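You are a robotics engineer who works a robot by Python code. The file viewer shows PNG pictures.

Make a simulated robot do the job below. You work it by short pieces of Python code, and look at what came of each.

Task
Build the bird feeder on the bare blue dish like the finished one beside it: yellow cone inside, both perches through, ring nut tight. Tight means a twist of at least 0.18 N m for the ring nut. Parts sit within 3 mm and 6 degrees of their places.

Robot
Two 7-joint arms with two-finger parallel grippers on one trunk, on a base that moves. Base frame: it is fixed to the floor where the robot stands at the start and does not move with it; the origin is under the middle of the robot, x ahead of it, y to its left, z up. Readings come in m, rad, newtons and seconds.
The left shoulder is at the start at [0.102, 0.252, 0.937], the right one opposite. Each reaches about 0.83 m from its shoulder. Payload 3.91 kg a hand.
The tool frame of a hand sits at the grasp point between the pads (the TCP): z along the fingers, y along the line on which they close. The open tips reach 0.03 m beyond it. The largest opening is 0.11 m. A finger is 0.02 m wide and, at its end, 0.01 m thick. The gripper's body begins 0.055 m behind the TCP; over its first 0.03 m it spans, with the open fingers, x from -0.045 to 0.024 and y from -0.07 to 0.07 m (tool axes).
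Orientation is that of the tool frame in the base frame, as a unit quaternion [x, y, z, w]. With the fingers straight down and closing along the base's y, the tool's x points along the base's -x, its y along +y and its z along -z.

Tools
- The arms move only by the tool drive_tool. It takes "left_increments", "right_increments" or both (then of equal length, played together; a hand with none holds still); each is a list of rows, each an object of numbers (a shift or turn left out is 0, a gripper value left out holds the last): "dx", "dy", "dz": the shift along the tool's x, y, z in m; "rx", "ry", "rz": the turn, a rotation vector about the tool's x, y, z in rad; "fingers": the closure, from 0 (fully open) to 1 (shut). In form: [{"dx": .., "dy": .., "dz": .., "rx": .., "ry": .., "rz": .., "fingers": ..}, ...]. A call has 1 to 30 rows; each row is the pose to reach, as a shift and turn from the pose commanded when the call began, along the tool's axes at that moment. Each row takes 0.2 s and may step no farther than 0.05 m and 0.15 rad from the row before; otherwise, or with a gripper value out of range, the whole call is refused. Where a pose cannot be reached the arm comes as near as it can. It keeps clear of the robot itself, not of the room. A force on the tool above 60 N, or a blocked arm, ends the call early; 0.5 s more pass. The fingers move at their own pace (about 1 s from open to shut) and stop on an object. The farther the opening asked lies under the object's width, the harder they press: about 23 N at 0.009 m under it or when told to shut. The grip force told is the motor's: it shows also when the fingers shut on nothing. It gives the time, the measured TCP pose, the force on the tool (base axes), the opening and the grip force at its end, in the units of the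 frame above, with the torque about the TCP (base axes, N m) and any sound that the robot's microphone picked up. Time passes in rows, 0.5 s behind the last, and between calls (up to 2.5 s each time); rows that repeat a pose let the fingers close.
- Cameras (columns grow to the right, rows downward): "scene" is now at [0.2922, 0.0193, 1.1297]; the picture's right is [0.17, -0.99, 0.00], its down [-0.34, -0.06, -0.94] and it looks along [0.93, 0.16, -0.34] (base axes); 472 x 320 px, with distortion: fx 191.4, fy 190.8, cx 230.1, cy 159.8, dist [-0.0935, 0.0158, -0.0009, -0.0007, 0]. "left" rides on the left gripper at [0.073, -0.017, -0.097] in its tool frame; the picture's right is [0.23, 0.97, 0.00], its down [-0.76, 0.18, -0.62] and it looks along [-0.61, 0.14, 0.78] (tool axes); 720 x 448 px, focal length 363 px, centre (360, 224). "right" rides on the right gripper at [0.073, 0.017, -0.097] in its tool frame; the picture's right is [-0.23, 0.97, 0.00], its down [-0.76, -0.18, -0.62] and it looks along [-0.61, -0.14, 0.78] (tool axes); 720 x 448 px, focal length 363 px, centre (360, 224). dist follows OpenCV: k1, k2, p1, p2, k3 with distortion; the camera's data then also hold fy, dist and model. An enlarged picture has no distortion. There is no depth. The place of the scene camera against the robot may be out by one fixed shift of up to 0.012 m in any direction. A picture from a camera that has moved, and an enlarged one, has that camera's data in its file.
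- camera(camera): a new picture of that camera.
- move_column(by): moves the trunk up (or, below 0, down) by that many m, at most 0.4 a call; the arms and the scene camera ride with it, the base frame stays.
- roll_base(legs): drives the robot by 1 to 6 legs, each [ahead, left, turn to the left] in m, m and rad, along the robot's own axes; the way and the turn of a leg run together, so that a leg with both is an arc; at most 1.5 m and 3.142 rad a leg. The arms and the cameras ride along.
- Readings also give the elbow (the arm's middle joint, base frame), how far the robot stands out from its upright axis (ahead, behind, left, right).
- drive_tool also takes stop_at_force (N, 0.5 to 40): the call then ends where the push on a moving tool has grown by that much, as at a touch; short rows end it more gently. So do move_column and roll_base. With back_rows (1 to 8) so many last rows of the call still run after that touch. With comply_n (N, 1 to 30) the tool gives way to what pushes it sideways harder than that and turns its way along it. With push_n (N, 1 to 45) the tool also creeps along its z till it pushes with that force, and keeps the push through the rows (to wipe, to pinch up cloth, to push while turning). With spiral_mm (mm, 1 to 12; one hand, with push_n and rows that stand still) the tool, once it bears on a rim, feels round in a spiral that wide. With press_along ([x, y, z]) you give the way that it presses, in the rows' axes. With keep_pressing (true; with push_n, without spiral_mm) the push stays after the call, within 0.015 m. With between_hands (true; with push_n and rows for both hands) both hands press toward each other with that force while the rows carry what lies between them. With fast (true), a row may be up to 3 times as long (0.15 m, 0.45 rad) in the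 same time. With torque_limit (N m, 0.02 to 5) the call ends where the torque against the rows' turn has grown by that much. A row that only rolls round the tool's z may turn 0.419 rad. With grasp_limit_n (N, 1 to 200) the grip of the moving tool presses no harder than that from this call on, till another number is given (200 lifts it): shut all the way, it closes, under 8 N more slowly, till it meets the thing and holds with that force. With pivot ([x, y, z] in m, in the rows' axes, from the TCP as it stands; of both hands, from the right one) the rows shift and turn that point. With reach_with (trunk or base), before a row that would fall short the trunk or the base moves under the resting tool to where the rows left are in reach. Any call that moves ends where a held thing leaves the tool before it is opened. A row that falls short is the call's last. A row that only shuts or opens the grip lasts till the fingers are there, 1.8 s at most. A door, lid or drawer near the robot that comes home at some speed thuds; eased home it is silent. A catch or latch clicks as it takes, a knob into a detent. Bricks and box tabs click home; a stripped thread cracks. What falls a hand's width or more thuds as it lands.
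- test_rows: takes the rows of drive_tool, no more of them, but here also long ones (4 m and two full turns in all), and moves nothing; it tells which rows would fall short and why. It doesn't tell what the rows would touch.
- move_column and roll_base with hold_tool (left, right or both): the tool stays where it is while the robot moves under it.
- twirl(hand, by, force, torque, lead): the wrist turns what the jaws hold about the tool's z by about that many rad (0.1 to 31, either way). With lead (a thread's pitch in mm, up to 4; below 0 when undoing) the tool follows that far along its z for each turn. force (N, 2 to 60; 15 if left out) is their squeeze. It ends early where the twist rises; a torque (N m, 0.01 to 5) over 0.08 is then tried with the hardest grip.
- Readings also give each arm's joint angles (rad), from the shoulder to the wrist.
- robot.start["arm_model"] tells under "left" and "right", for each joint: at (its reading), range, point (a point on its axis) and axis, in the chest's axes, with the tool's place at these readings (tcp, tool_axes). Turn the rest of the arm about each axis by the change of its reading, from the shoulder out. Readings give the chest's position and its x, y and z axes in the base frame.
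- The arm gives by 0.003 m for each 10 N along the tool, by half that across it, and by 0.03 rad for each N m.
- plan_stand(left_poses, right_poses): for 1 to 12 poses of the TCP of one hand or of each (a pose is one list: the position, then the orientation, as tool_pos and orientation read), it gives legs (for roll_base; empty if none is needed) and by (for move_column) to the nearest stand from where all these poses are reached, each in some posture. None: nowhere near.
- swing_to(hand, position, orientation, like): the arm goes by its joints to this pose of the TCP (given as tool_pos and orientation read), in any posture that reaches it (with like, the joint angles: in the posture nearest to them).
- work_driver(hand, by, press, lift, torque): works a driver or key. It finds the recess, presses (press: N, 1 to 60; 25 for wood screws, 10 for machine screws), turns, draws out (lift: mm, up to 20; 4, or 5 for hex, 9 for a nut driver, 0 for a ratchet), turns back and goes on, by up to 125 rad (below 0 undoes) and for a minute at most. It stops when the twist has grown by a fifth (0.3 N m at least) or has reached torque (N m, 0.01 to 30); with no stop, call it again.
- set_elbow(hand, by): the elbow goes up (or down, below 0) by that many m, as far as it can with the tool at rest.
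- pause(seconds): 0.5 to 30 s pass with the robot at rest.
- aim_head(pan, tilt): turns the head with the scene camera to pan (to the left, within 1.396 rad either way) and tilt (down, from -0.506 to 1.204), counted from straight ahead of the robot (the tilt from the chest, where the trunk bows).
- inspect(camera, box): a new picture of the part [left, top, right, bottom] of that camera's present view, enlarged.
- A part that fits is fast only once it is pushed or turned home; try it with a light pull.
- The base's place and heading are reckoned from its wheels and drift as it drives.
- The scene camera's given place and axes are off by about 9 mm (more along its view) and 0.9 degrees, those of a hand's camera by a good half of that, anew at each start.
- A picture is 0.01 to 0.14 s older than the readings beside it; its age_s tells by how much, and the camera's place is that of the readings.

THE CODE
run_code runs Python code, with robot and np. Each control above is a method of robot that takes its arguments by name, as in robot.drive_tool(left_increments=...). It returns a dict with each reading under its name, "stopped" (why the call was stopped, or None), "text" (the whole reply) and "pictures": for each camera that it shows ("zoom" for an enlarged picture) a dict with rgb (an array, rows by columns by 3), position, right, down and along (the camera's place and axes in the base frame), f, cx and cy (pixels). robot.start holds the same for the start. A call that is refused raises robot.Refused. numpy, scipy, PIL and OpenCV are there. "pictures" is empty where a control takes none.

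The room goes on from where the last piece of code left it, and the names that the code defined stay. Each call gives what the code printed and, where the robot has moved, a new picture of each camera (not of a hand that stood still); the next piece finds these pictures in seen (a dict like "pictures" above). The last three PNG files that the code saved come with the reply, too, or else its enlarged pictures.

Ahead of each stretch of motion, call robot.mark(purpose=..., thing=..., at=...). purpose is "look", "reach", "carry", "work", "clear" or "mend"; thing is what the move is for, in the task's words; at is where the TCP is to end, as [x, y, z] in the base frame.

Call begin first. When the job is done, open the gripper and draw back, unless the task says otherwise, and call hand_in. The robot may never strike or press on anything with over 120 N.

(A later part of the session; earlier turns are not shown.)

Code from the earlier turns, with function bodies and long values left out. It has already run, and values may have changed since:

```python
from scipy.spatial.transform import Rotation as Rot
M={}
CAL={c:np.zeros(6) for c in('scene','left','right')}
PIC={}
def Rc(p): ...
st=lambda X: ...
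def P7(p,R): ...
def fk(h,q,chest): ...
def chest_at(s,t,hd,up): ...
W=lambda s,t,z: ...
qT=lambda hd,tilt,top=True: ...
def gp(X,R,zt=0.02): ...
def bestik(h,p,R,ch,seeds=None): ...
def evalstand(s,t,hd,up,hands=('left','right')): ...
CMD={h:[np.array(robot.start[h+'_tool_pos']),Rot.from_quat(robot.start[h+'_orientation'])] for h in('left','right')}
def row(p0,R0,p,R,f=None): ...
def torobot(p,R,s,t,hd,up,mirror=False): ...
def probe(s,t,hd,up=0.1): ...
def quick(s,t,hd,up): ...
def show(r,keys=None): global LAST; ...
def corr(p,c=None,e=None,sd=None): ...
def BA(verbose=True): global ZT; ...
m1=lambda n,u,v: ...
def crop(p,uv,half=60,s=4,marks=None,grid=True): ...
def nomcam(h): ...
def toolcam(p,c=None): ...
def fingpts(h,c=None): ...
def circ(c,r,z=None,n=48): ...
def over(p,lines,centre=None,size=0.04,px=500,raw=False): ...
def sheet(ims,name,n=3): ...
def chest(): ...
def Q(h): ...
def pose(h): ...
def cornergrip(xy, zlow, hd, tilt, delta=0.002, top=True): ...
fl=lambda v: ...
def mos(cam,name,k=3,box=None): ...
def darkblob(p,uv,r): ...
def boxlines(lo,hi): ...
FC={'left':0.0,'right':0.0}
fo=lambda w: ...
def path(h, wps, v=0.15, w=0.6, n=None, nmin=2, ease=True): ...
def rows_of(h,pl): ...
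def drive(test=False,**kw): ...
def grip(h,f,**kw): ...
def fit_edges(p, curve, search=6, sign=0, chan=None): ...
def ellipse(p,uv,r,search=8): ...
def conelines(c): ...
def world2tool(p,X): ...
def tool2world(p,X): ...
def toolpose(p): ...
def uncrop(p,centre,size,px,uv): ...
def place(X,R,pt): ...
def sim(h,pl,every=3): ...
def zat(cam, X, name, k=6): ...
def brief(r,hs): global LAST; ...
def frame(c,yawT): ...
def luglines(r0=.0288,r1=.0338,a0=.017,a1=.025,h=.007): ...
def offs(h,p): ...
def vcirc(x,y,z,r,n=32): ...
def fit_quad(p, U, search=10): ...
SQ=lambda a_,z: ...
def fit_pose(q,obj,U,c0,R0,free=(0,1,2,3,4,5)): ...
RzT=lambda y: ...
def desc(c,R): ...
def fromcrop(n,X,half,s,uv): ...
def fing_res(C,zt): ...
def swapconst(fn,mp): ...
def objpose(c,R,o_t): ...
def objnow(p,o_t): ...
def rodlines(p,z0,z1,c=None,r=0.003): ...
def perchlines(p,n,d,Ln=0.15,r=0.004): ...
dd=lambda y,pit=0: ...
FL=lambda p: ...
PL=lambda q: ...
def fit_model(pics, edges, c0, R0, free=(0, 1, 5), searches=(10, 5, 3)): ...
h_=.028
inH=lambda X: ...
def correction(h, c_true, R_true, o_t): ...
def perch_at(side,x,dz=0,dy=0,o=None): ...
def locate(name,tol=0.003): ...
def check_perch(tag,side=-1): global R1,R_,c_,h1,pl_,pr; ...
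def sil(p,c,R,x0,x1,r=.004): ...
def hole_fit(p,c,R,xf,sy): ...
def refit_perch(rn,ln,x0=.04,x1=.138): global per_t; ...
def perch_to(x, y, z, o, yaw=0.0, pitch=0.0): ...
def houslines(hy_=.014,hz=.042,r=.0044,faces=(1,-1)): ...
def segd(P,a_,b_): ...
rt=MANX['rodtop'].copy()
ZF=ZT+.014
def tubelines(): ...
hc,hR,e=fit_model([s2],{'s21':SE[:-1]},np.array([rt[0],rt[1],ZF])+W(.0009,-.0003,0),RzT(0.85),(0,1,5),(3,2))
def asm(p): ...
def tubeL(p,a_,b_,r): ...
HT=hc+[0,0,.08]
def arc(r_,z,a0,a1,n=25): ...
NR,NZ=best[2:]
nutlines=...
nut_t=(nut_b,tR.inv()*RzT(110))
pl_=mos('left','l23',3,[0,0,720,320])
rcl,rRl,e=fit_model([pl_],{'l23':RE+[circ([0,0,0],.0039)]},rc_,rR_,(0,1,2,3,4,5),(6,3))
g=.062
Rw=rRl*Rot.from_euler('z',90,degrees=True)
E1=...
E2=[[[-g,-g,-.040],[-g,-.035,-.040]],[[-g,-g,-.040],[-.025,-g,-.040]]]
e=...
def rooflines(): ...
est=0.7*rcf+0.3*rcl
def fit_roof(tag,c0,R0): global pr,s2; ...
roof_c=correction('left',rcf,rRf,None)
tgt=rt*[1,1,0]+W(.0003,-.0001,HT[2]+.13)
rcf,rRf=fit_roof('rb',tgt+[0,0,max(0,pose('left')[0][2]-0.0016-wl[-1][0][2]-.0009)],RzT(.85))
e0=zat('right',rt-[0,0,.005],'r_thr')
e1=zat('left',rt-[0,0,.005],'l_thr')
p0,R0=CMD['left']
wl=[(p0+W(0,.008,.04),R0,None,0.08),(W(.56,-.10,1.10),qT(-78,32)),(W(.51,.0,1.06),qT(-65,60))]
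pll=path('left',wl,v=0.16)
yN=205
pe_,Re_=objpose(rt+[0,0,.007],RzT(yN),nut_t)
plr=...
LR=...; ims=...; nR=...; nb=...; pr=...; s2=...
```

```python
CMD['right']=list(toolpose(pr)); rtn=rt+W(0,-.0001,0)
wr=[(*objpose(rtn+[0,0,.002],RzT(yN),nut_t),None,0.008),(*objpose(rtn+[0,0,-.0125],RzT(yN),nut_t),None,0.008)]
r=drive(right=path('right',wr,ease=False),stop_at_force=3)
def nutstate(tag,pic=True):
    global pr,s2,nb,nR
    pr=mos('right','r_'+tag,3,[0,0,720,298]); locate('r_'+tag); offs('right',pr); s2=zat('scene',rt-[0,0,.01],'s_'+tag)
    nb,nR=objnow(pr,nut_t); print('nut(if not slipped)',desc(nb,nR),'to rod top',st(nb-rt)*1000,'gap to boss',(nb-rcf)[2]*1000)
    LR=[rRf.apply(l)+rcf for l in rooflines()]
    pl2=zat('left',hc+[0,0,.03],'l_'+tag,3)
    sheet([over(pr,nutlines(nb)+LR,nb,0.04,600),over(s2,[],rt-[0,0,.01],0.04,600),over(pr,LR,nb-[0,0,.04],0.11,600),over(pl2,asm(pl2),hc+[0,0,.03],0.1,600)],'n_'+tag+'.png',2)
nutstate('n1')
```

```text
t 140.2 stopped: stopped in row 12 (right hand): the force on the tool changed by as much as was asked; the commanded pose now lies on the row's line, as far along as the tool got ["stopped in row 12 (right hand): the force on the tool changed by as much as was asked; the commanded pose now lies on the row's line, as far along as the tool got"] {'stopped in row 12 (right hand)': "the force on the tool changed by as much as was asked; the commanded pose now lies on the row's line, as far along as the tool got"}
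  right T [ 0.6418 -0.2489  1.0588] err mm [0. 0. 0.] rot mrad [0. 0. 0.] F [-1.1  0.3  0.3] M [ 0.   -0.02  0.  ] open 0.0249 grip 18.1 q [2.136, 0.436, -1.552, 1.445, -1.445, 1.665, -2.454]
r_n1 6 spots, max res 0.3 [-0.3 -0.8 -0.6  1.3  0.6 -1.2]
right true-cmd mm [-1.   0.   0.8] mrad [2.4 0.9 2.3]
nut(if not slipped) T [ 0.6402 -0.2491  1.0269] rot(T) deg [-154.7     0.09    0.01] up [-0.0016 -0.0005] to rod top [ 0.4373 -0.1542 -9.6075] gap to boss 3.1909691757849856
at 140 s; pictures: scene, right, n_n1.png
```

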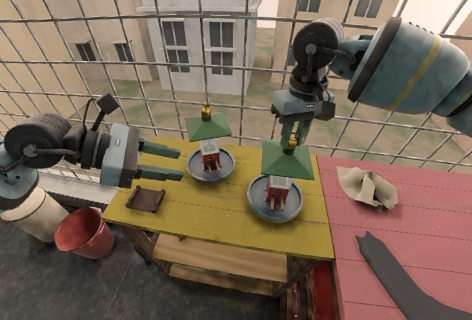

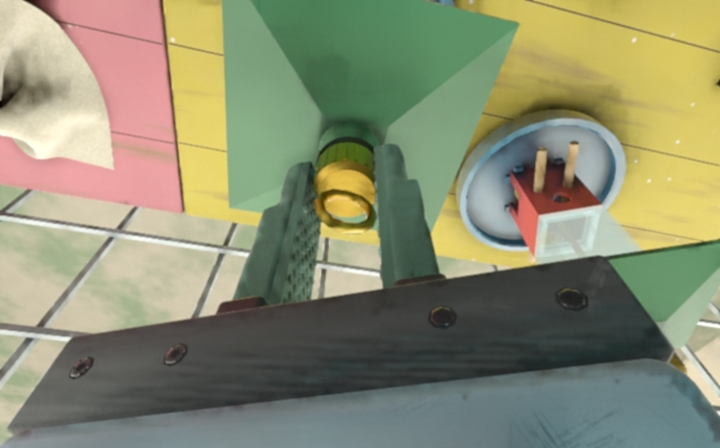

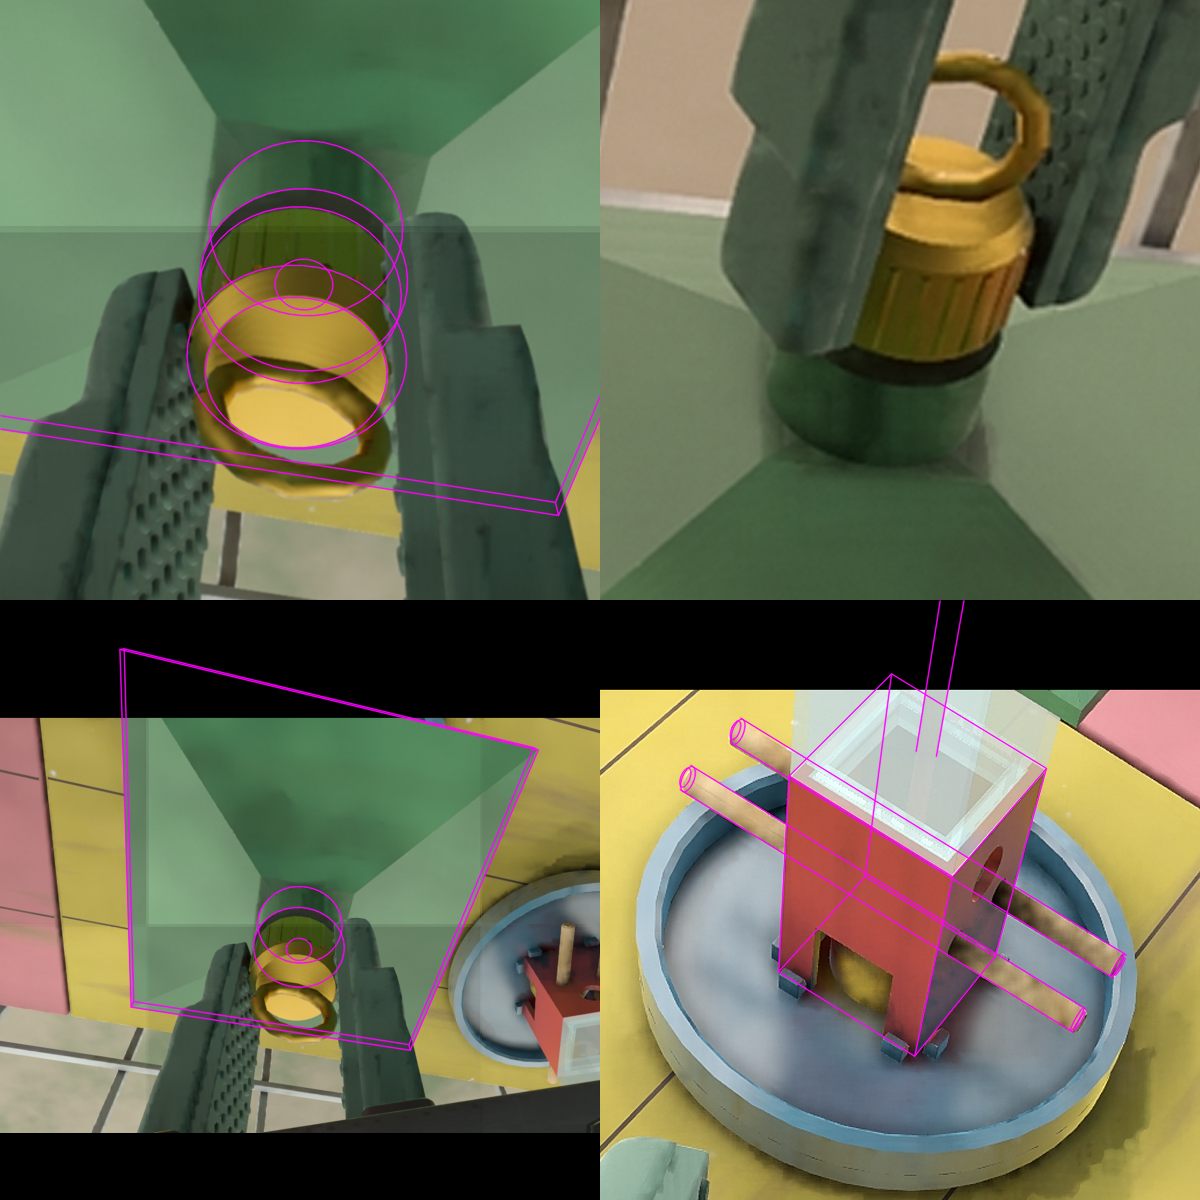

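```python
print({k:v for k,v in LAST.items() if 'allow' in k})
angs=np.cumsum([0.15,0.3]+[0.38]*11+[0.3,0.15]); rows=[dict(rz=float(a_)) for a_ in angs]; print(angs[-1])
t=robot.test_rows(right_increments=rows)['text']; print(t)
if 'every row' in t:
    robot.mark(purpose='work',thing='ring nut',at=fl(pose('right')[0]-[0,0,.003]))
    r=robot.drive_tool(right_increments=rows,pivot=[0.0006,0,0.02],push_n=3,torque_limit=0.15)
    CMD['right']=[np.array(r['right_tool_pos']),Rot.from_quat(r['right_orientation'])]; brief(r,['right']); print({k:v for k,v in LAST.items() if 'allow' in k})
    nutstate('n2')
```

```text
{"right joints allow a turn about the tool's z of": [5.76, -0.524]}
5.079999999999999
every row is in reach
t 144.2 stopped: None [] {}
  right T [ 0.6408 -0.2491  1.0575] err mm [0. 0. 0.] rot mrad [0. 0. 0.] F [3.5 1.1 0.4] M [0.   0.01 0.04] open 0.0249 grip 18.4 q [2.227, 0.431, -1.691, 1.45, -1.353, 1.58, 2.621]
{"right joints allow a turn about the tool's z of": [0.349, -5.585]}
r_n2 6 spots, max res 1.1 [ 0.4  0.2  0.6  1.9  1.3 -1.1]
right true-cmd mm [-1.5  0.4  1.4] mrad [2.4 0.6 3.4]
nut(if not slipped) T [ 0.6395 -0.2494  1.0262] rot(T) deg [-86.03  -0.12   0.31] up [-0.0056  0.0018] to rod top [ -0.2342  -0.4452 -10.2681] gap to boss 2.530370148724037
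at 144 s; pictures: scene, right, n_n2.png
```

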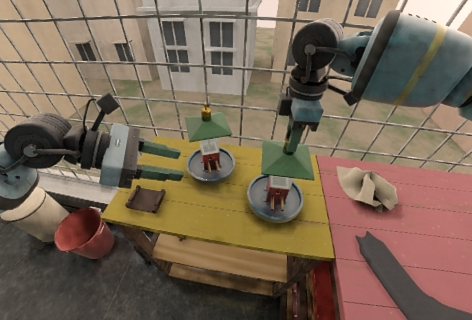

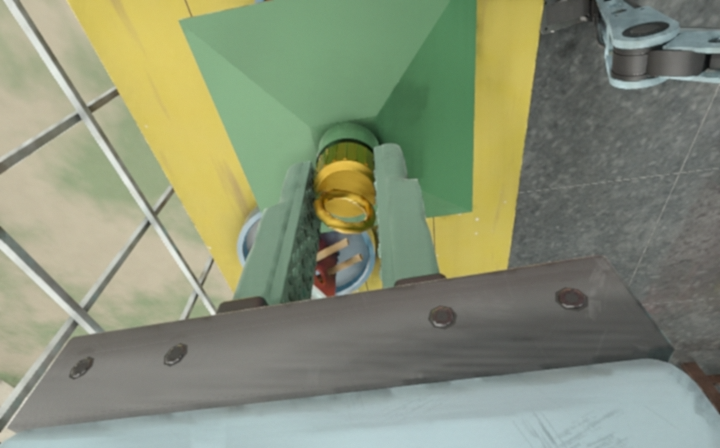

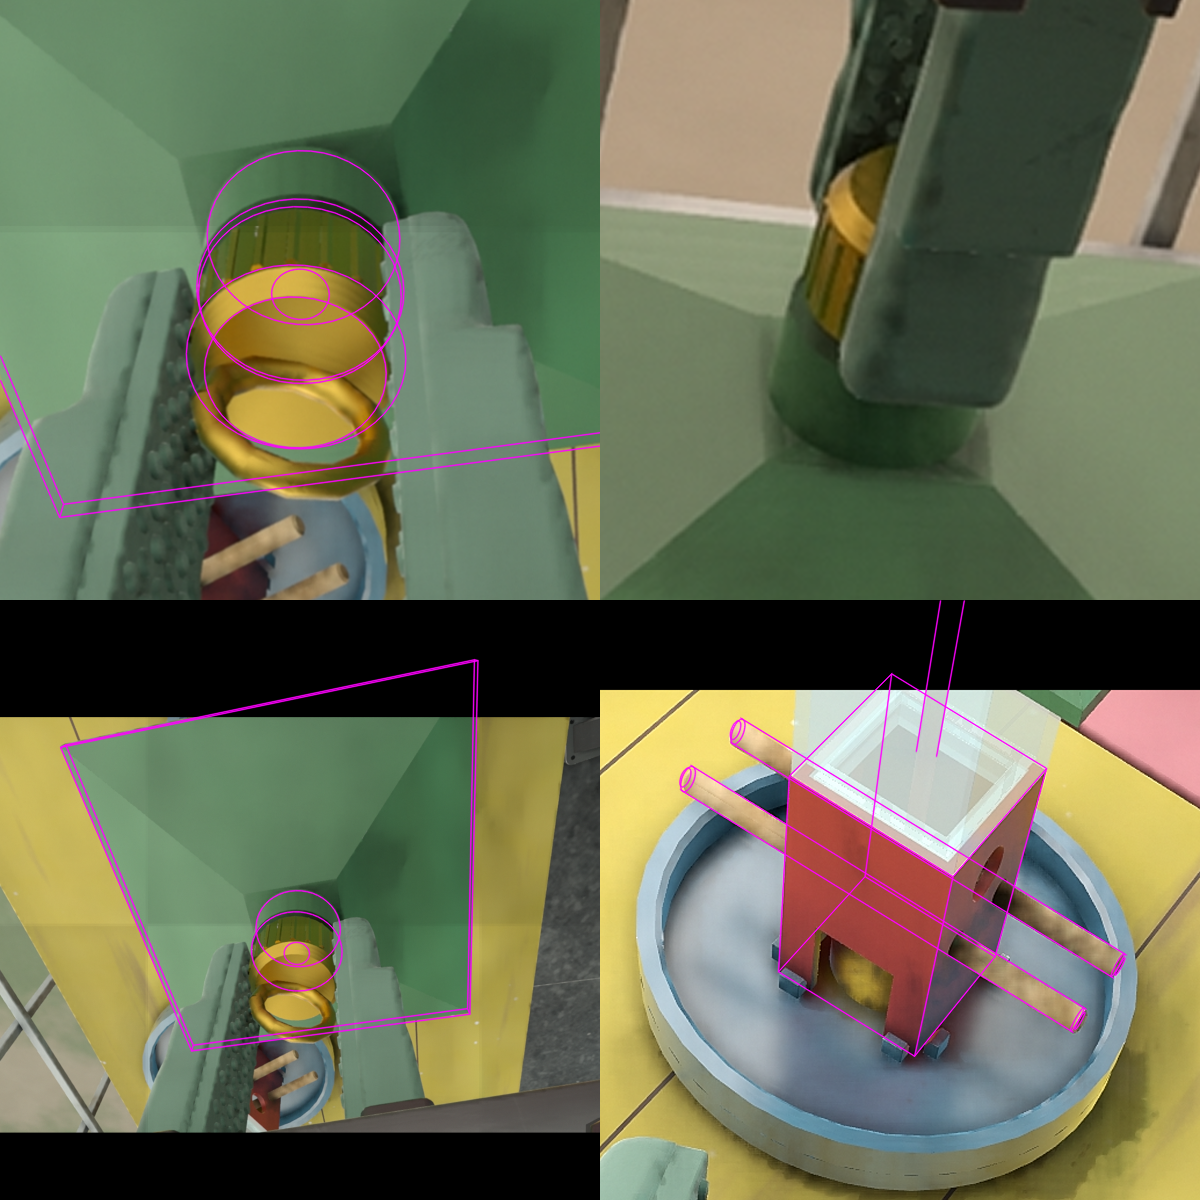

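```python
p0,R0=CMD['right']
robot.mark(purpose='work',thing='ring nut',at=fl(p0-[0,0,.0023]))
drive(right=[(p0+W(.0008,0,0),R0,None)])
r=robot.twirl(hand='right',by=19,force=15,torque=0.27,lead=1.0); show(r)
CMD['right']=[np.array(r['right_tool_pos']),Rot.from_quat(r['right_orientation'])]
nutstate('n3')
```

```text
t 144.5 stopped: None [] {}
  right T [ 0.6411 -0.2491  1.0575] err mm [-0.6  0.   0. ] rot mrad [ 0.  3. -0.] F [ 2.  -0.5  2.1] M [0.03 0.01 0.01] open 0.0249 grip 17.4 q [2.227, 0.429, -1.691, 1.447, -1.353, 1.581, 2.621]
time_s: 192.4
left_tool_pos: [0.4741, 0.1907, 1.0607]
left_orientation: [0.805, -0.319, 0.466, 0.182]
left_wrist_force: [-0.3, -0.5, 0.7]
left_mean force: [-0.13, 0.01, -0.21]
left_wrist_torque: [0.0, 0.02, 0.01]
left_opening: 0.0505
left_grip_force: 0.1
left_joint angles: [1.342, 1.056, -0.846, 2.196, -1.457, 0.845, -0.314]
left_elbow: [0.0821, 0.4206, 1.0736]
right_tool_pos: [0.6877, 0.0076, 1.0551]
right_orientation: [0.594, 0.804, -0.005, -0.007]
right_wrist_force: [0.3, -0.6, 0.2]
right_mean force: [-0.15, -0.05, -0.34]
right_wrist_torque: [0.0, 0.03, 0.01]
right_opening: 0.039
right_grip_force: 0.0
right_joint angles: [1.958, 0.412, -1.292, 1.436, -1.614, 1.833, -0.354]
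right_elbow: [0.6447, -0.288, 1.166]
trunk travel left (down, up): [-0.428, 0.086]
robot x, y, heading: [0.143, -0.1508, 0.497]
stands out: [0.614, 0.28, 0.608, 0.434]
chest position: [0.1772, -0.1315, 1.175]
chest axes: [[0.8048, 0.4366, -0.4022], [-0.4769, 0.879, 0.0], [0.3535, 0.1918, 0.9156]]
head pan, tilt: [0.051, 0.798]
fingers rolled: 19.007
strokes: 8
no spots
right true-cmd mm [1.1 1.2 0.7] mrad [2.8 1.1 1.1]
nut(if not slipped) T [ 0.641  -0.2484  1.0232] rot(T) deg [85.03 -0.53  1.23] up [ 0.0206 -0.011 ] to rod top [  1.1806   0.5321 -13.3292] gap to boss -0.5307892569414996
at 192 s; pictures: scene, right, n_n3.png
```

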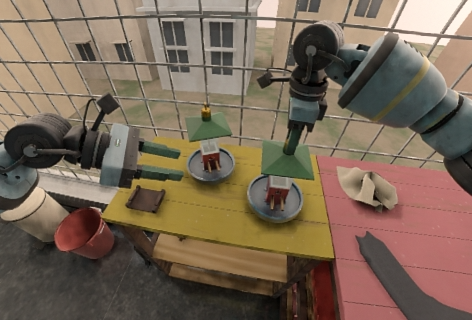

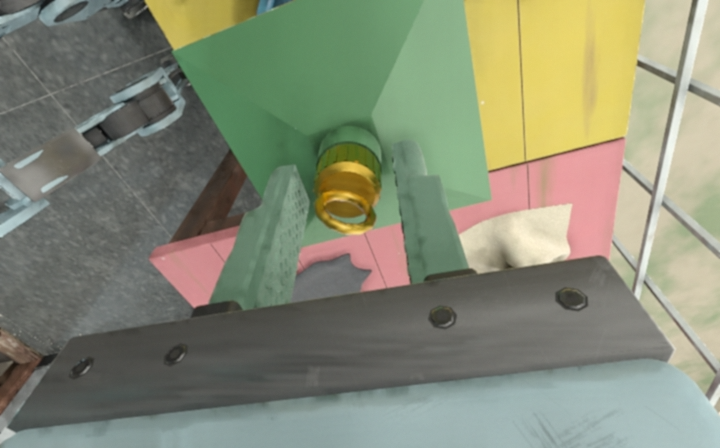

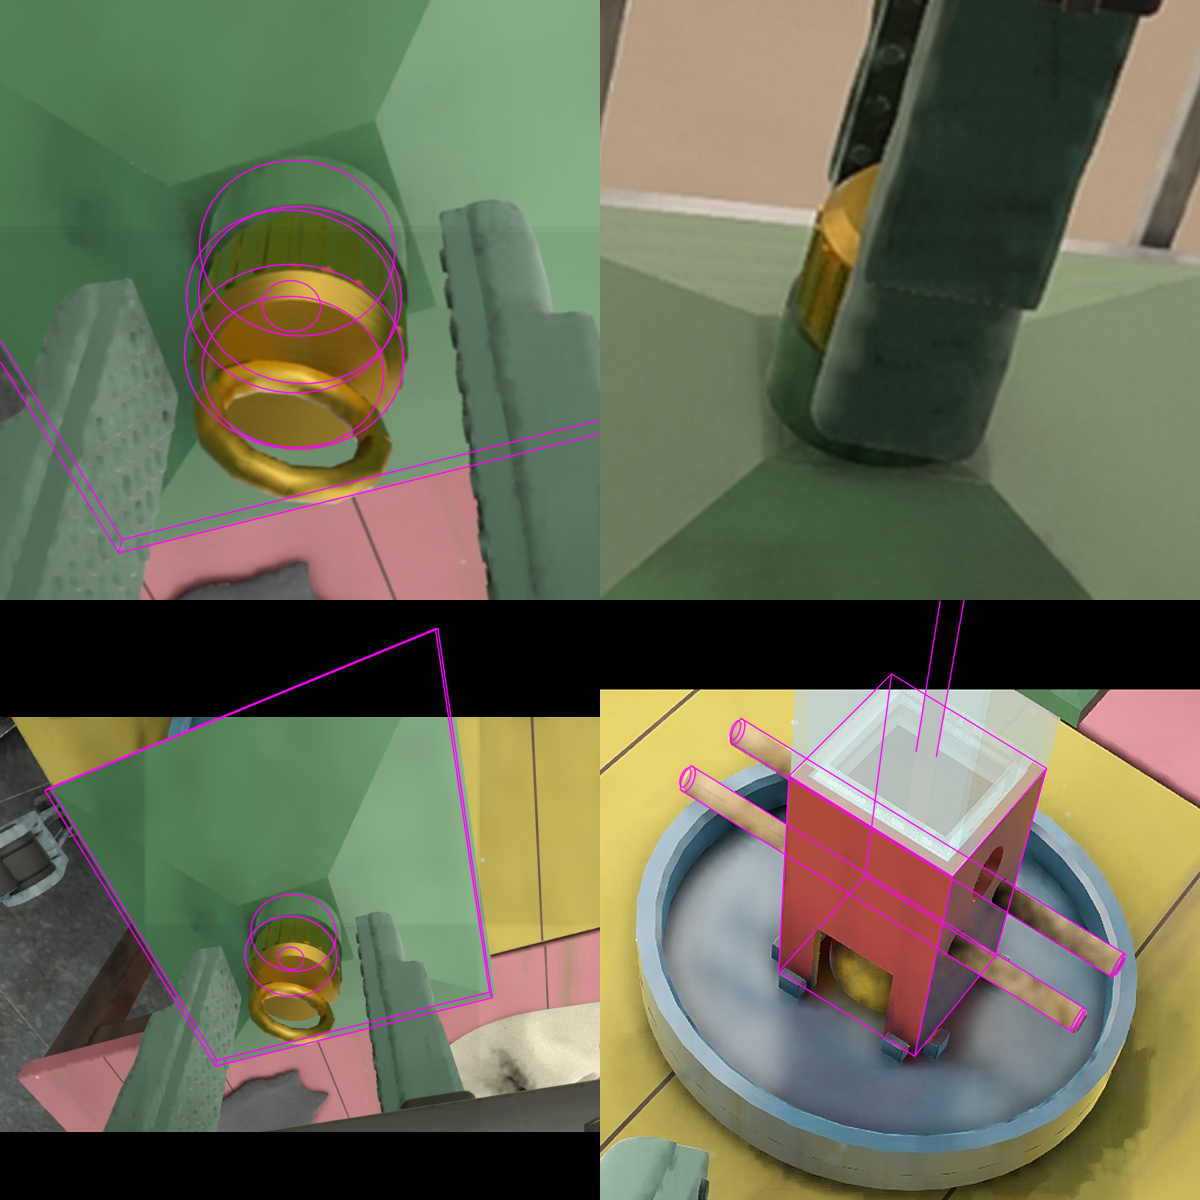

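```python
def locate_roof(name,edges):
    p=M[name]; c,R,e=fit_model([p],{name:edges},rcf,rRf,(0,1,2,3,4,5),(14,6,3,2))
    q=corr(p); dR=rRf*R.inv(); pos=rcf+dR.apply(q['position']-c); Rn_=dR.as_matrix()@Rc(q)
    R0_=Rc(p); d=np.r_[R0_.T@(pos-p['position']),Rot.from_matrix(R0_.T@Rn_).as_rotvec()]; PIC[name]=d-CAL[p['cam']]; print(name,(PIC[name]*1000).round(1),e)
k_=.0145
RE2=[[[-g,g,-.036],[-g,-.012,-.036]],[[g,.02,-.036],[g,-g,-.036]],[[g,-g,-.036],[.052,-g,-.036]],[[-g,g,-.040],[-.04,g,-.040]],[[-.058,.058,-.036+.021*.004/.0475],[-.03,.03,-.036+.021*.032/.0475]],[[-.028,-g,-.036],[-.02,-g,-.036]]]
locate_roof('r_n3',RE2); offs('right',M['r_n3'])
e0=zat('right',rcf+[0,0,.005],'r_gap'); e0['pose']='r_n3'
ncen=np.r_[rt[:2],rcf[2]]
c_,_,e=fit_model([s2],{s2['name']:[arc(NR,NZ,50,130)]},ncen,RzT(0),(2,),(3,2)); print('gap from head',(c_-ncen)*1000,e)
c2,_,e=fit_model([e0],{'r_gap':[arc(NR,NZ,20,150),arc(.013,.015,20,150)]},ncen,RzT(0),(2,),(10,5,3)); print('gap from hand',(c2-ncen)*1000,e)
LR=[rRf.apply(l)+rcf for l in rooflines()]
sheet([over(e0,[],ncen+[0,0,.005],0.022,700),over(e0,nutlines(ncen)+LR[6:7],ncen+[0,0,.005],0.022,700),over(s2,nutlines(ncen)+LR[6:7],ncen+[0,0,.005],0.025,700),over(M['r_n3'],LR,ncen-[0,0,.04],0.11,700)],'g1.png',2)
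```

```text
r_n3 [-2.3  0.3 -0.1 -1.4  3.5  3.6] 0.24352727561566195
right true-cmd mm [-0.8  1.4  1.1] mrad [-0.1 -3.2  0.5]
gap from head [0.     0.     0.2447] 0.45068445418225006
gap from hand [ 0.      0.     -0.4283] 2.106805611948647
at 192 s; pictures: g1.png
```

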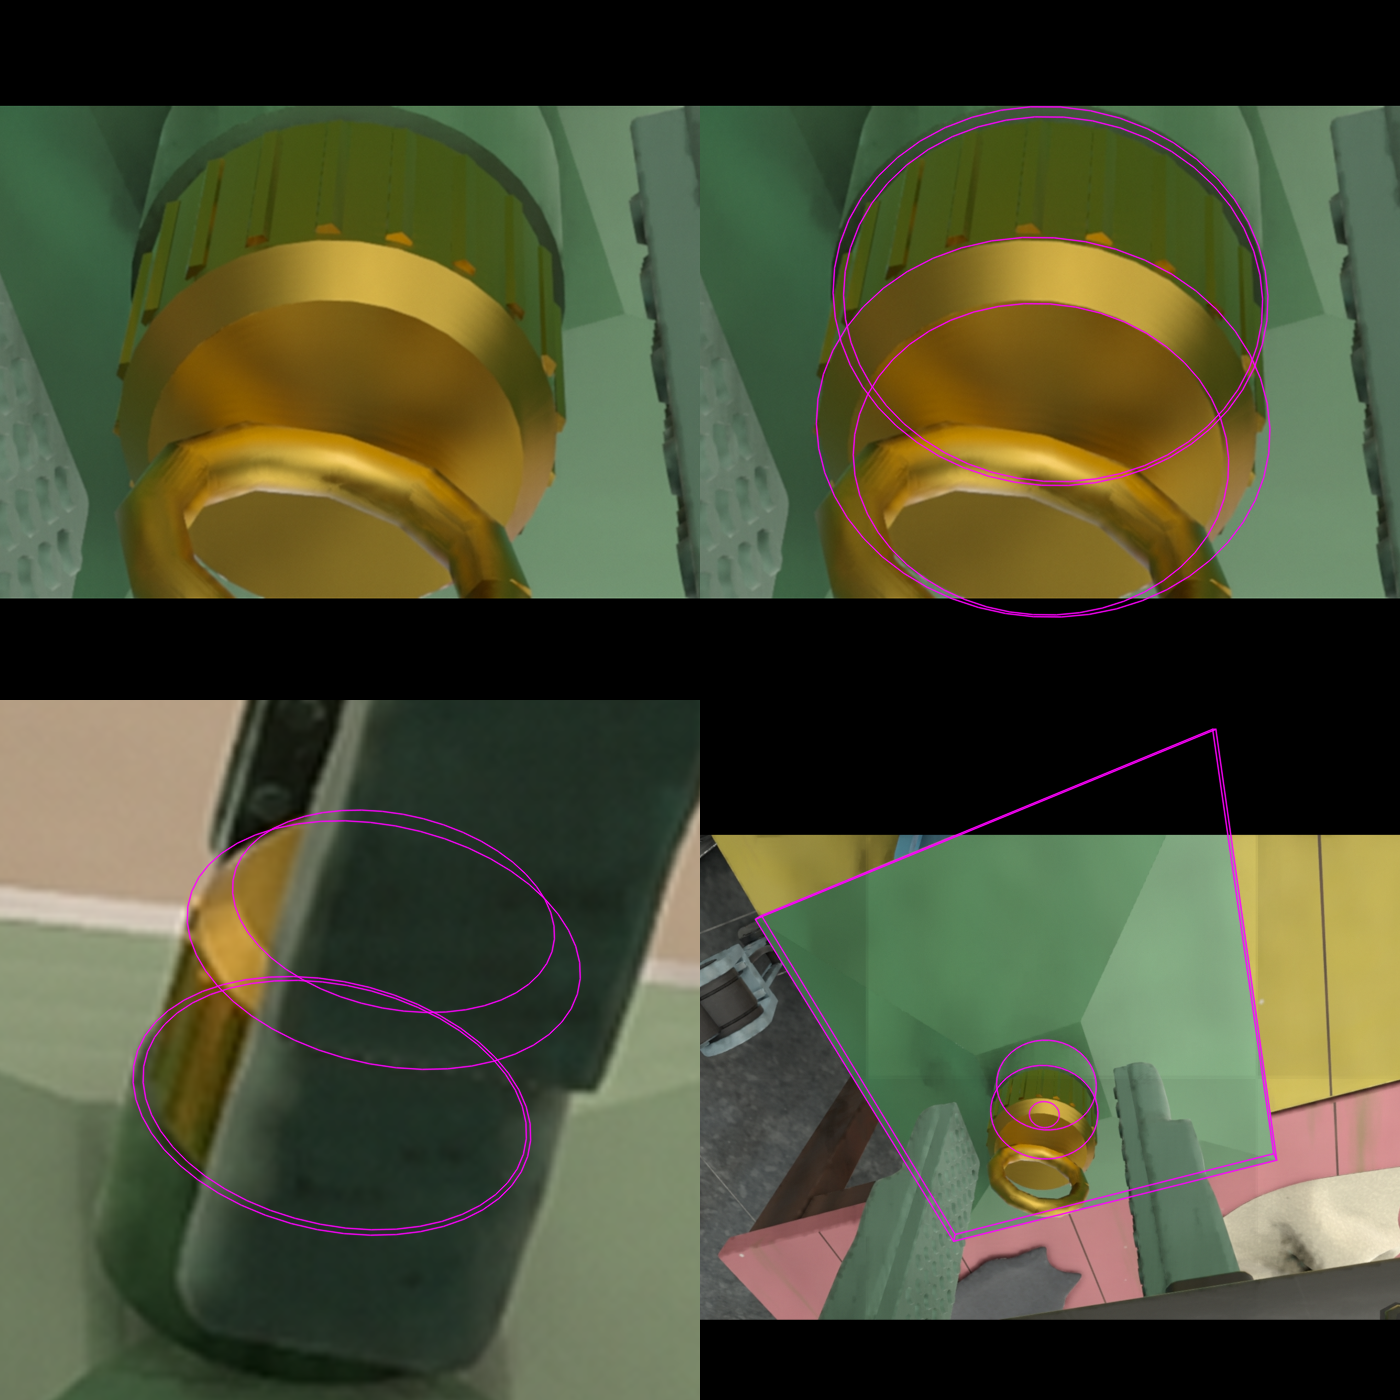

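```python
CMD['right']=list(toolpose(M['r_n3'])); print(st(CMD['right'][0]))
pt=np.r_[rt[:2],rcf[2]+.0335]; Rv=qT(85,0)
robot.mark(purpose='work',thing='ring nut',at=fl(pt))
r=drive(right=[(pt,Rv,fo(.034)),(pt,Rv,1.0),(pt,Rv,1.0),(pt,Rv,1.0)],grasp_limit_n=200)
if r['right_grip_force']>18:
    rows=[dict(rz=0.09*(i+1)) for i in range(30)]
    q0=r['right_joint angles'][6]
    r=robot.drive_tool(right_increments=rows,torque_limit=0.24)
    CMD['right']=[np.array(r['right_tool_pos']),Rot.from_quat(r['right_orientation'])]; brief(r,['right']); print('turned',r['right_joint angles'][6]-q0)
nutstate('n4')
```

```text
[ 0.6397 -0.2491  1.0562]
t 193.5 stopped: None [] {'left_mean force': [-0.04, -0.19, 0.08], 'right_mean force': [-2.76, -1.58, -0.01]}
  right T [ 0.6402 -0.2497  1.0552] err mm [ 0.4 -0.7 -2. ] rot mrad [0. 0. 1.] F [-3.1 -0.5  0.4] M [-0.04  0.08  0.01] open 0.0249 grip 22.8 q [1.976, 0.419, -1.321, 1.449, -1.607, 1.812, -0.349]
t 198.7 stopped: stopped in row 16 (right hand): the torque grew by the amount asked; the commanded pose is now the measured one ['stopped in row 16 (right hand): the torque grew by the amount asked; the commanded pose is now the measured one'] {'stopped in row 16 (right hand)': 'the torque grew by the amount asked; the commanded pose is now the measured one'}
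  right T [ 0.64   -0.2503  1.0542] err mm [0. 0. 0.] rot mrad [0. 0. 0.] F [-1.  -0.4  0.3] M [-0.03  0.01 -0.18] open 0.0244 grip 23.3 q [2.025, 0.428, -1.395, 1.45, -1.557, 1.768, 1.056]
turned 1.405
r_n4 9 spots, max res 0.5 [-0.7  1.1  0.9 -0.7  1.  -0.9]
right true-cmd mm [-0.7  0.8  1.5] mrad [-2.6  1.3  2.1]
nut(if not slipped) T [ 0.6398 -0.2493  1.023 ] rot(T) deg [ 4.83 -0.01  0.19] up [ 0.0001 -0.0032] to rod top [  0.0632  -0.3063 -13.4965] gap to boss -0.6980596662351513
at 199 s; pictures: scene, right, n_n4.png
```

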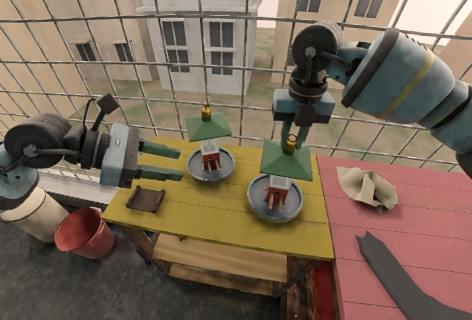

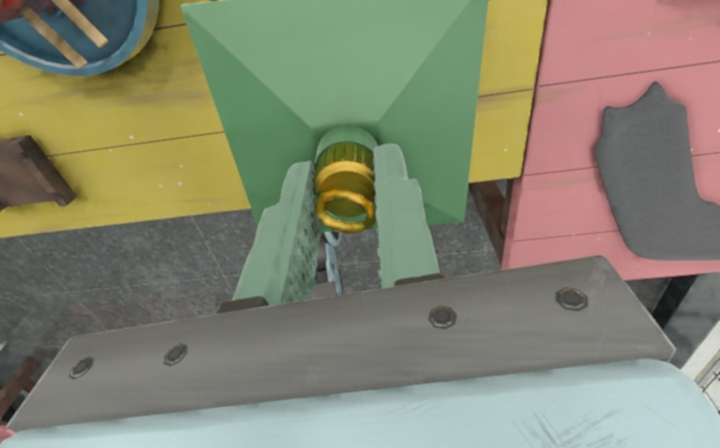

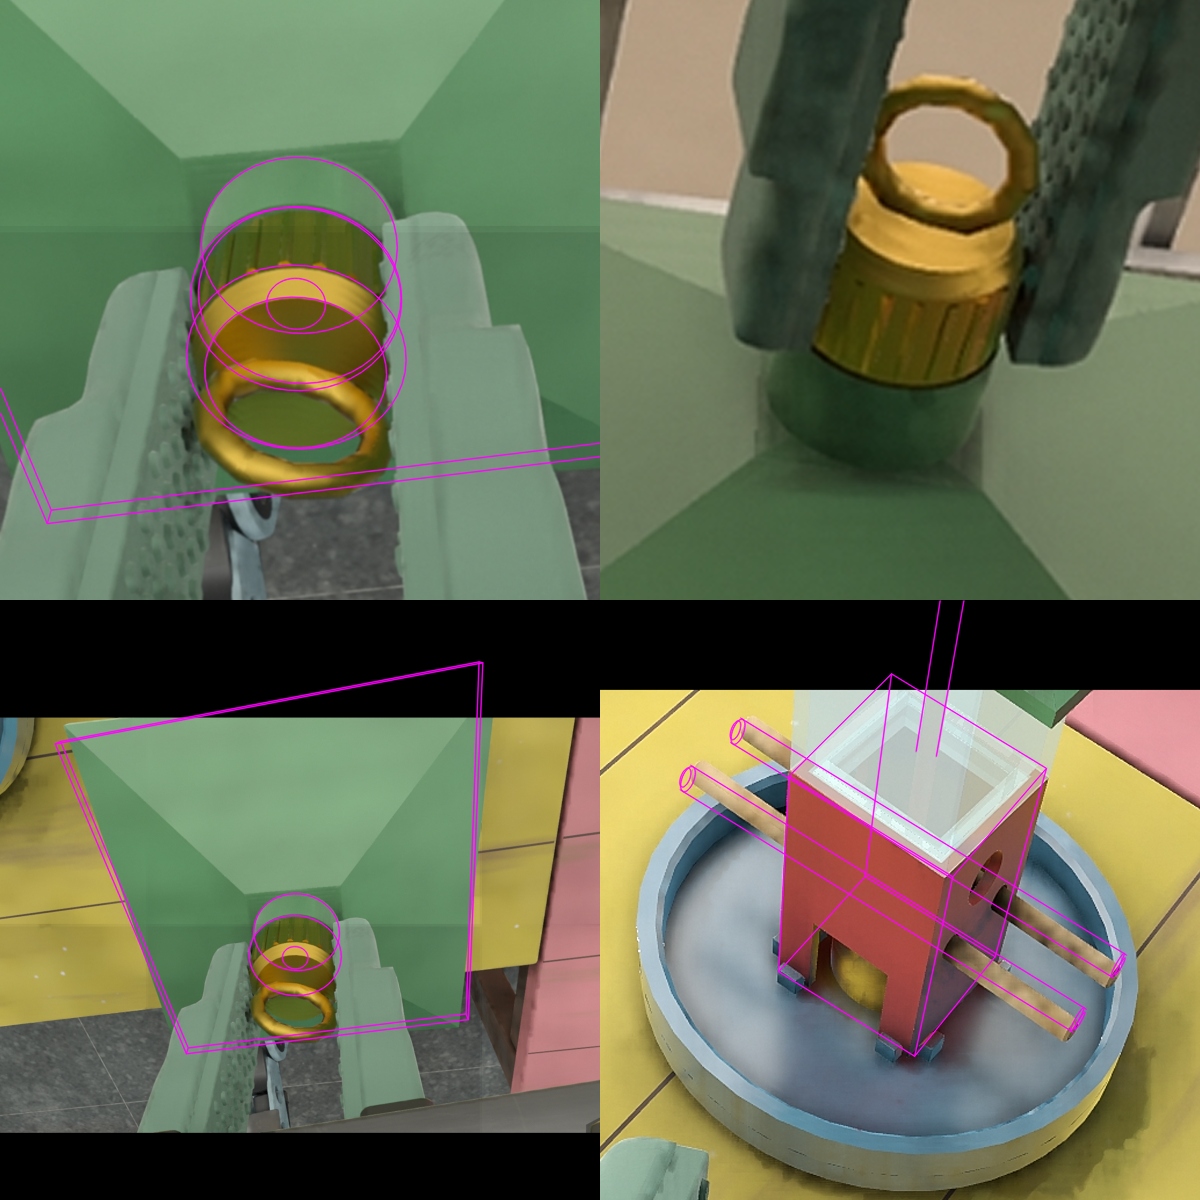

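```python
LE=[[[-h_,h_,.012],[-h_,h_,.08]],[[h_,h_,.012],[h_,h_,.08]],[[-h_,-h_,.045],[-h_,-h_,.08]],[[-h_,h_,.08],[h_,h_,.08]],[[-h_,h_,.08],[-h_,-h_,.08]]]
def state(tag,y0):
    global pl_,hcn,hRn
    pl_=mos('left','L'+tag,3,[0,0,720,298]); locate('L'+tag)
    hcn,hRn,e=fit_model([pl_],{'L'+tag:LE},hc,RzT(y0),(0,1,5),(6,3,2)); print('housing',desc(hcn,hRn),st(hcn-hc)*1000,e)
    return np.degrees((RzT(0).inv()*hRn).as_rotvec()[2])
yh=state('a',-2.6)
def ringlines(c,yaw,R_=.0095,zc=.029):
    a_=np.linspace(0,2*np.pi,49); return [RzT(yaw).apply(np.c_[rr*np.cos(a_),0*a_,zc+rr*np.sin(a_)])+c for rr in(R_,)]
e0=zat('right',ncen+[0,0,.012],'k0',4); e0['pose']='r_n4'
ims=[over(pl_,[hRn.apply(l)+hcn for l in houslines()[:6]]+frame([rt[0],rt[1],ZF],yh+.4)(luglines()),hc+[0,0,.01],0.06,700),over(e0,[],ncen+[0,0,.015],0.025,700)]
sheet(ims,'g2.png',2)
```

```text
La 12 spots, max res 0.7 [ 1.   0.2 -0.9  0.1 -1.5 -1.6]
housing T [ 0.6401 -0.2491  0.8133] rot(T) deg [-3.01  0.    0.  ] up [0. 0.] [-0.35   -0.0259  0.    ] 0.24110743663036596
at 199 s; pictures: g2.png
```

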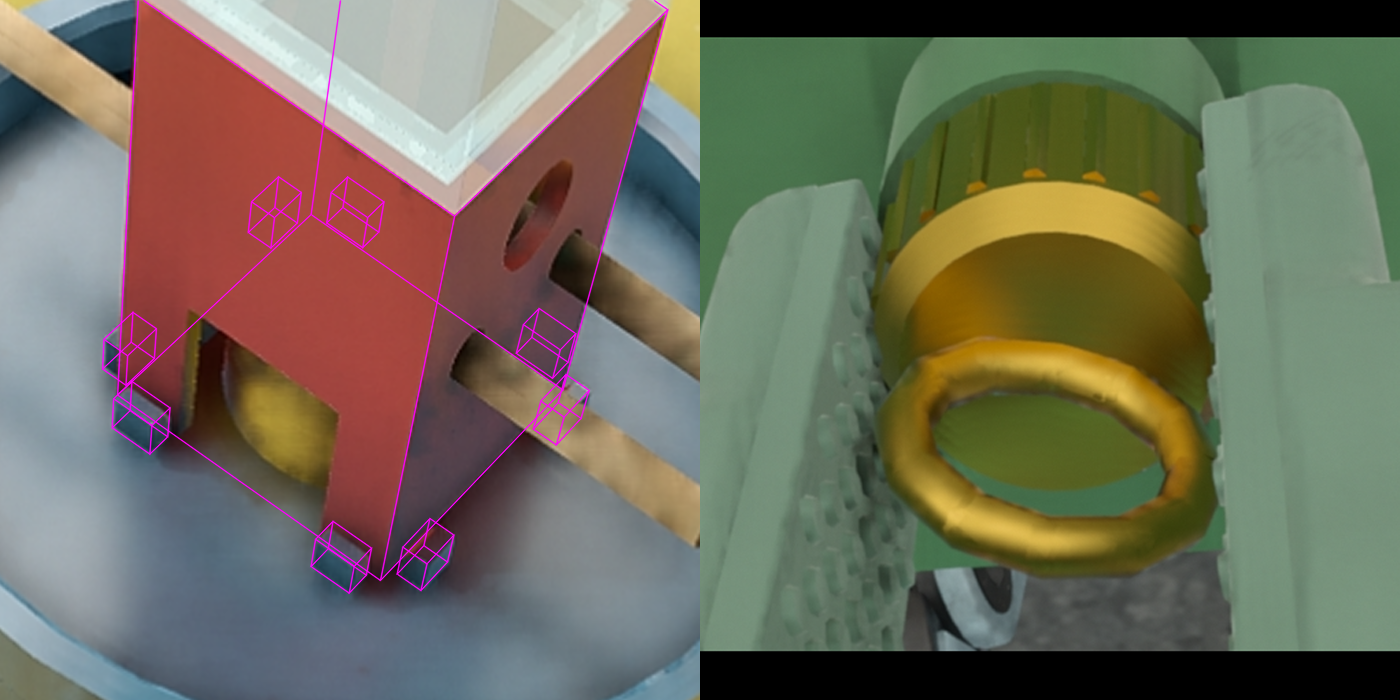

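```python
robot.mark(purpose='work',thing='ring nut',at=fl(pose('right')[0]))
q0=LAST['right_joint angles'][6]
r=robot.drive_tool(right_increments=[dict(rz=a_) for a_ in(0.01,0.02,0.03)])
CMD['right'][1]=CMD['right'][1]*Rot.from_rotvec([0,0,.03]); brief(r,['right']); print('turned',r['right_joint angles'][6]-q0)
yh=state('b',yh-.3)
e1=zat('right',ncen+[0,0,.012],'k1',4)
a0=toolcam(e0); a1=toolcam(e1)
sheet([over(a0,[],np.array([0,0,.017]),0.025,700,raw=True),over(a1,[],np.array([0,0,.017]),0.025,700,raw=True)],'g3.png',2)
```

```text
t 199.5 stopped: None [] {}
  right T [ 0.6399 -0.2502  1.0542] err mm [-0.1  0.   0. ] rot mrad [-2.  2. 16.] F [-0.3 -0.1 -0.1] M [-0.01 -0.01  0.25] open 0.0244 grip 22.8 q [2.025, 0.428, -1.395, 1.45, -1.557, 1.768, 1.07]
turned 0.014000000000000012
Lb 12 spots, max res 0.6 [ 1.   0.2 -0.9  0.1 -1.5 -1.6]
housing T [ 0.6401 -0.2491  0.8133] rot(T) deg [-3.01  0.    0.  ] up [0. 0.] [-0.3568 -0.0304  0.    ] 0.24625380201283945
at 200 s; pictures: scene, g3.png
```

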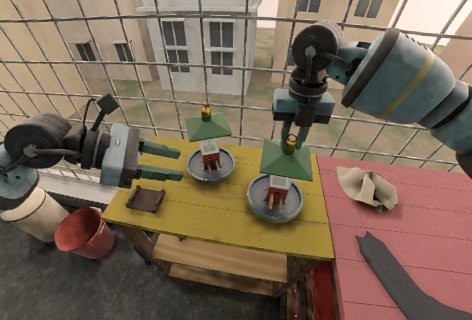

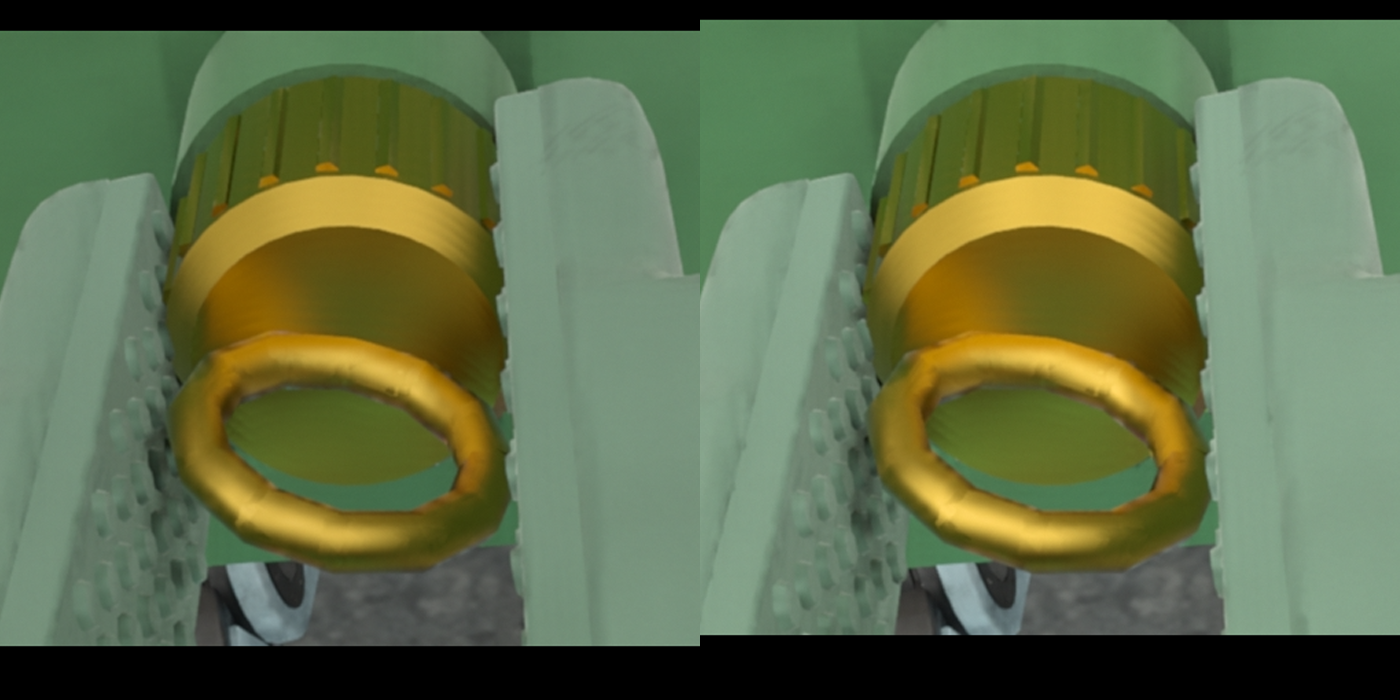

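```python
r=robot.pause(seconds=0.8); brief(r,['right'])
if r['right_wrist_torque'][2]>=0.21:
    p0,R0=CMD['right']
    wr=[(p0+[0,0,.05],R0,None,0.09),(p0+W(-.03,-.06,.075),R0),(W(.53,-.44,1.13),R0)]
    FC['right']=fo(.06); plr=path('right',wr,v=0.15)
    if 'every row' in drive(test=True,right=plr):
        robot.mark(purpose='clear',thing='ring nut',at=fl(wr[-1][0]))
        grip('right',fo(.06)); r=drive(right=plr)
```

```text
t 200.3 stopped: None [] {'left_mean force': [-0.16, -0.05, 0.28], 'right_mean force': [0.22, -0.15, 0.16]}
  right T [ 0.6399 -0.2502  1.0542] err mm [-0.1  0.   0. ] rot mrad [-2.  0. 14.] F [0.  0.  0.4] M [-0.03  0.    0.2 ] open 0.0244 grip 23.3 q [2.025, 0.428, -1.395, 1.45, -1.557, 1.768, 1.073]
at 200 s; pictures: scene
```

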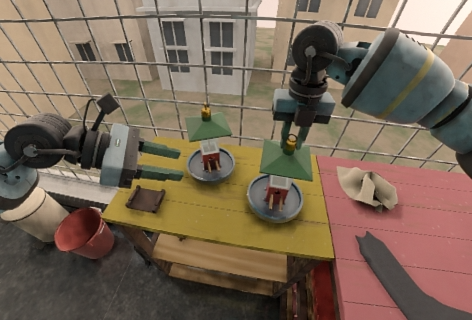

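```python
q0=LAST['right_joint angles'][6]
r=robot.drive_tool(right_increments=[dict(rz=a_) for a_ in(0.012,0.024,0.036)])
CMD['right'][1]=CMD['right'][1]*Rot.from_rotvec([0,0,.036]); brief(r,['right']); print('turned',r['right_joint angles'][6]-q0)
yh=state('c',yh-.8)
e2=zat('right',ncen+[0,0,.012],'k2',4)
sheet([over(a1,[],np.array([0,0,.017]),0.025,700,raw=True),over(toolcam(e2),[],np.array([0,0,.017]),0.025,700,raw=True),over(pl_,[hRn.apply(l)+hcn for l in houslines()[:6]]+frame([rt[0],rt[1],ZF],yh+.4)(luglines()),hc+[0,0,.01],0.06,700)],'g4.png',3)
```

```text
t 201.2 stopped: None [] {}
  right T [ 0.6399 -0.2502  1.0542] err mm [-0.1  0.   0. ] rot mrad [-4. -1. 13.] F [ 0.5 -1.4  0.4] M [0.04 0.   0.27] open 0.0244 grip 23.3 q [2.025, 0.428, -1.393, 1.452, -1.557, 1.768, 1.11]
turned 0.037000000000000144
Lc 12 spots, max res 0.6 [ 1.   0.3 -0.8  0.3 -1.5 -1.5]
housing T [ 0.6401 -0.2491  0.8133] rot(T) deg [-3.  0.  0.] up [0. 0.] [-0.3528 -0.0278  0.    ] 0.23764950184930497
at 201 s; pictures: scene
```

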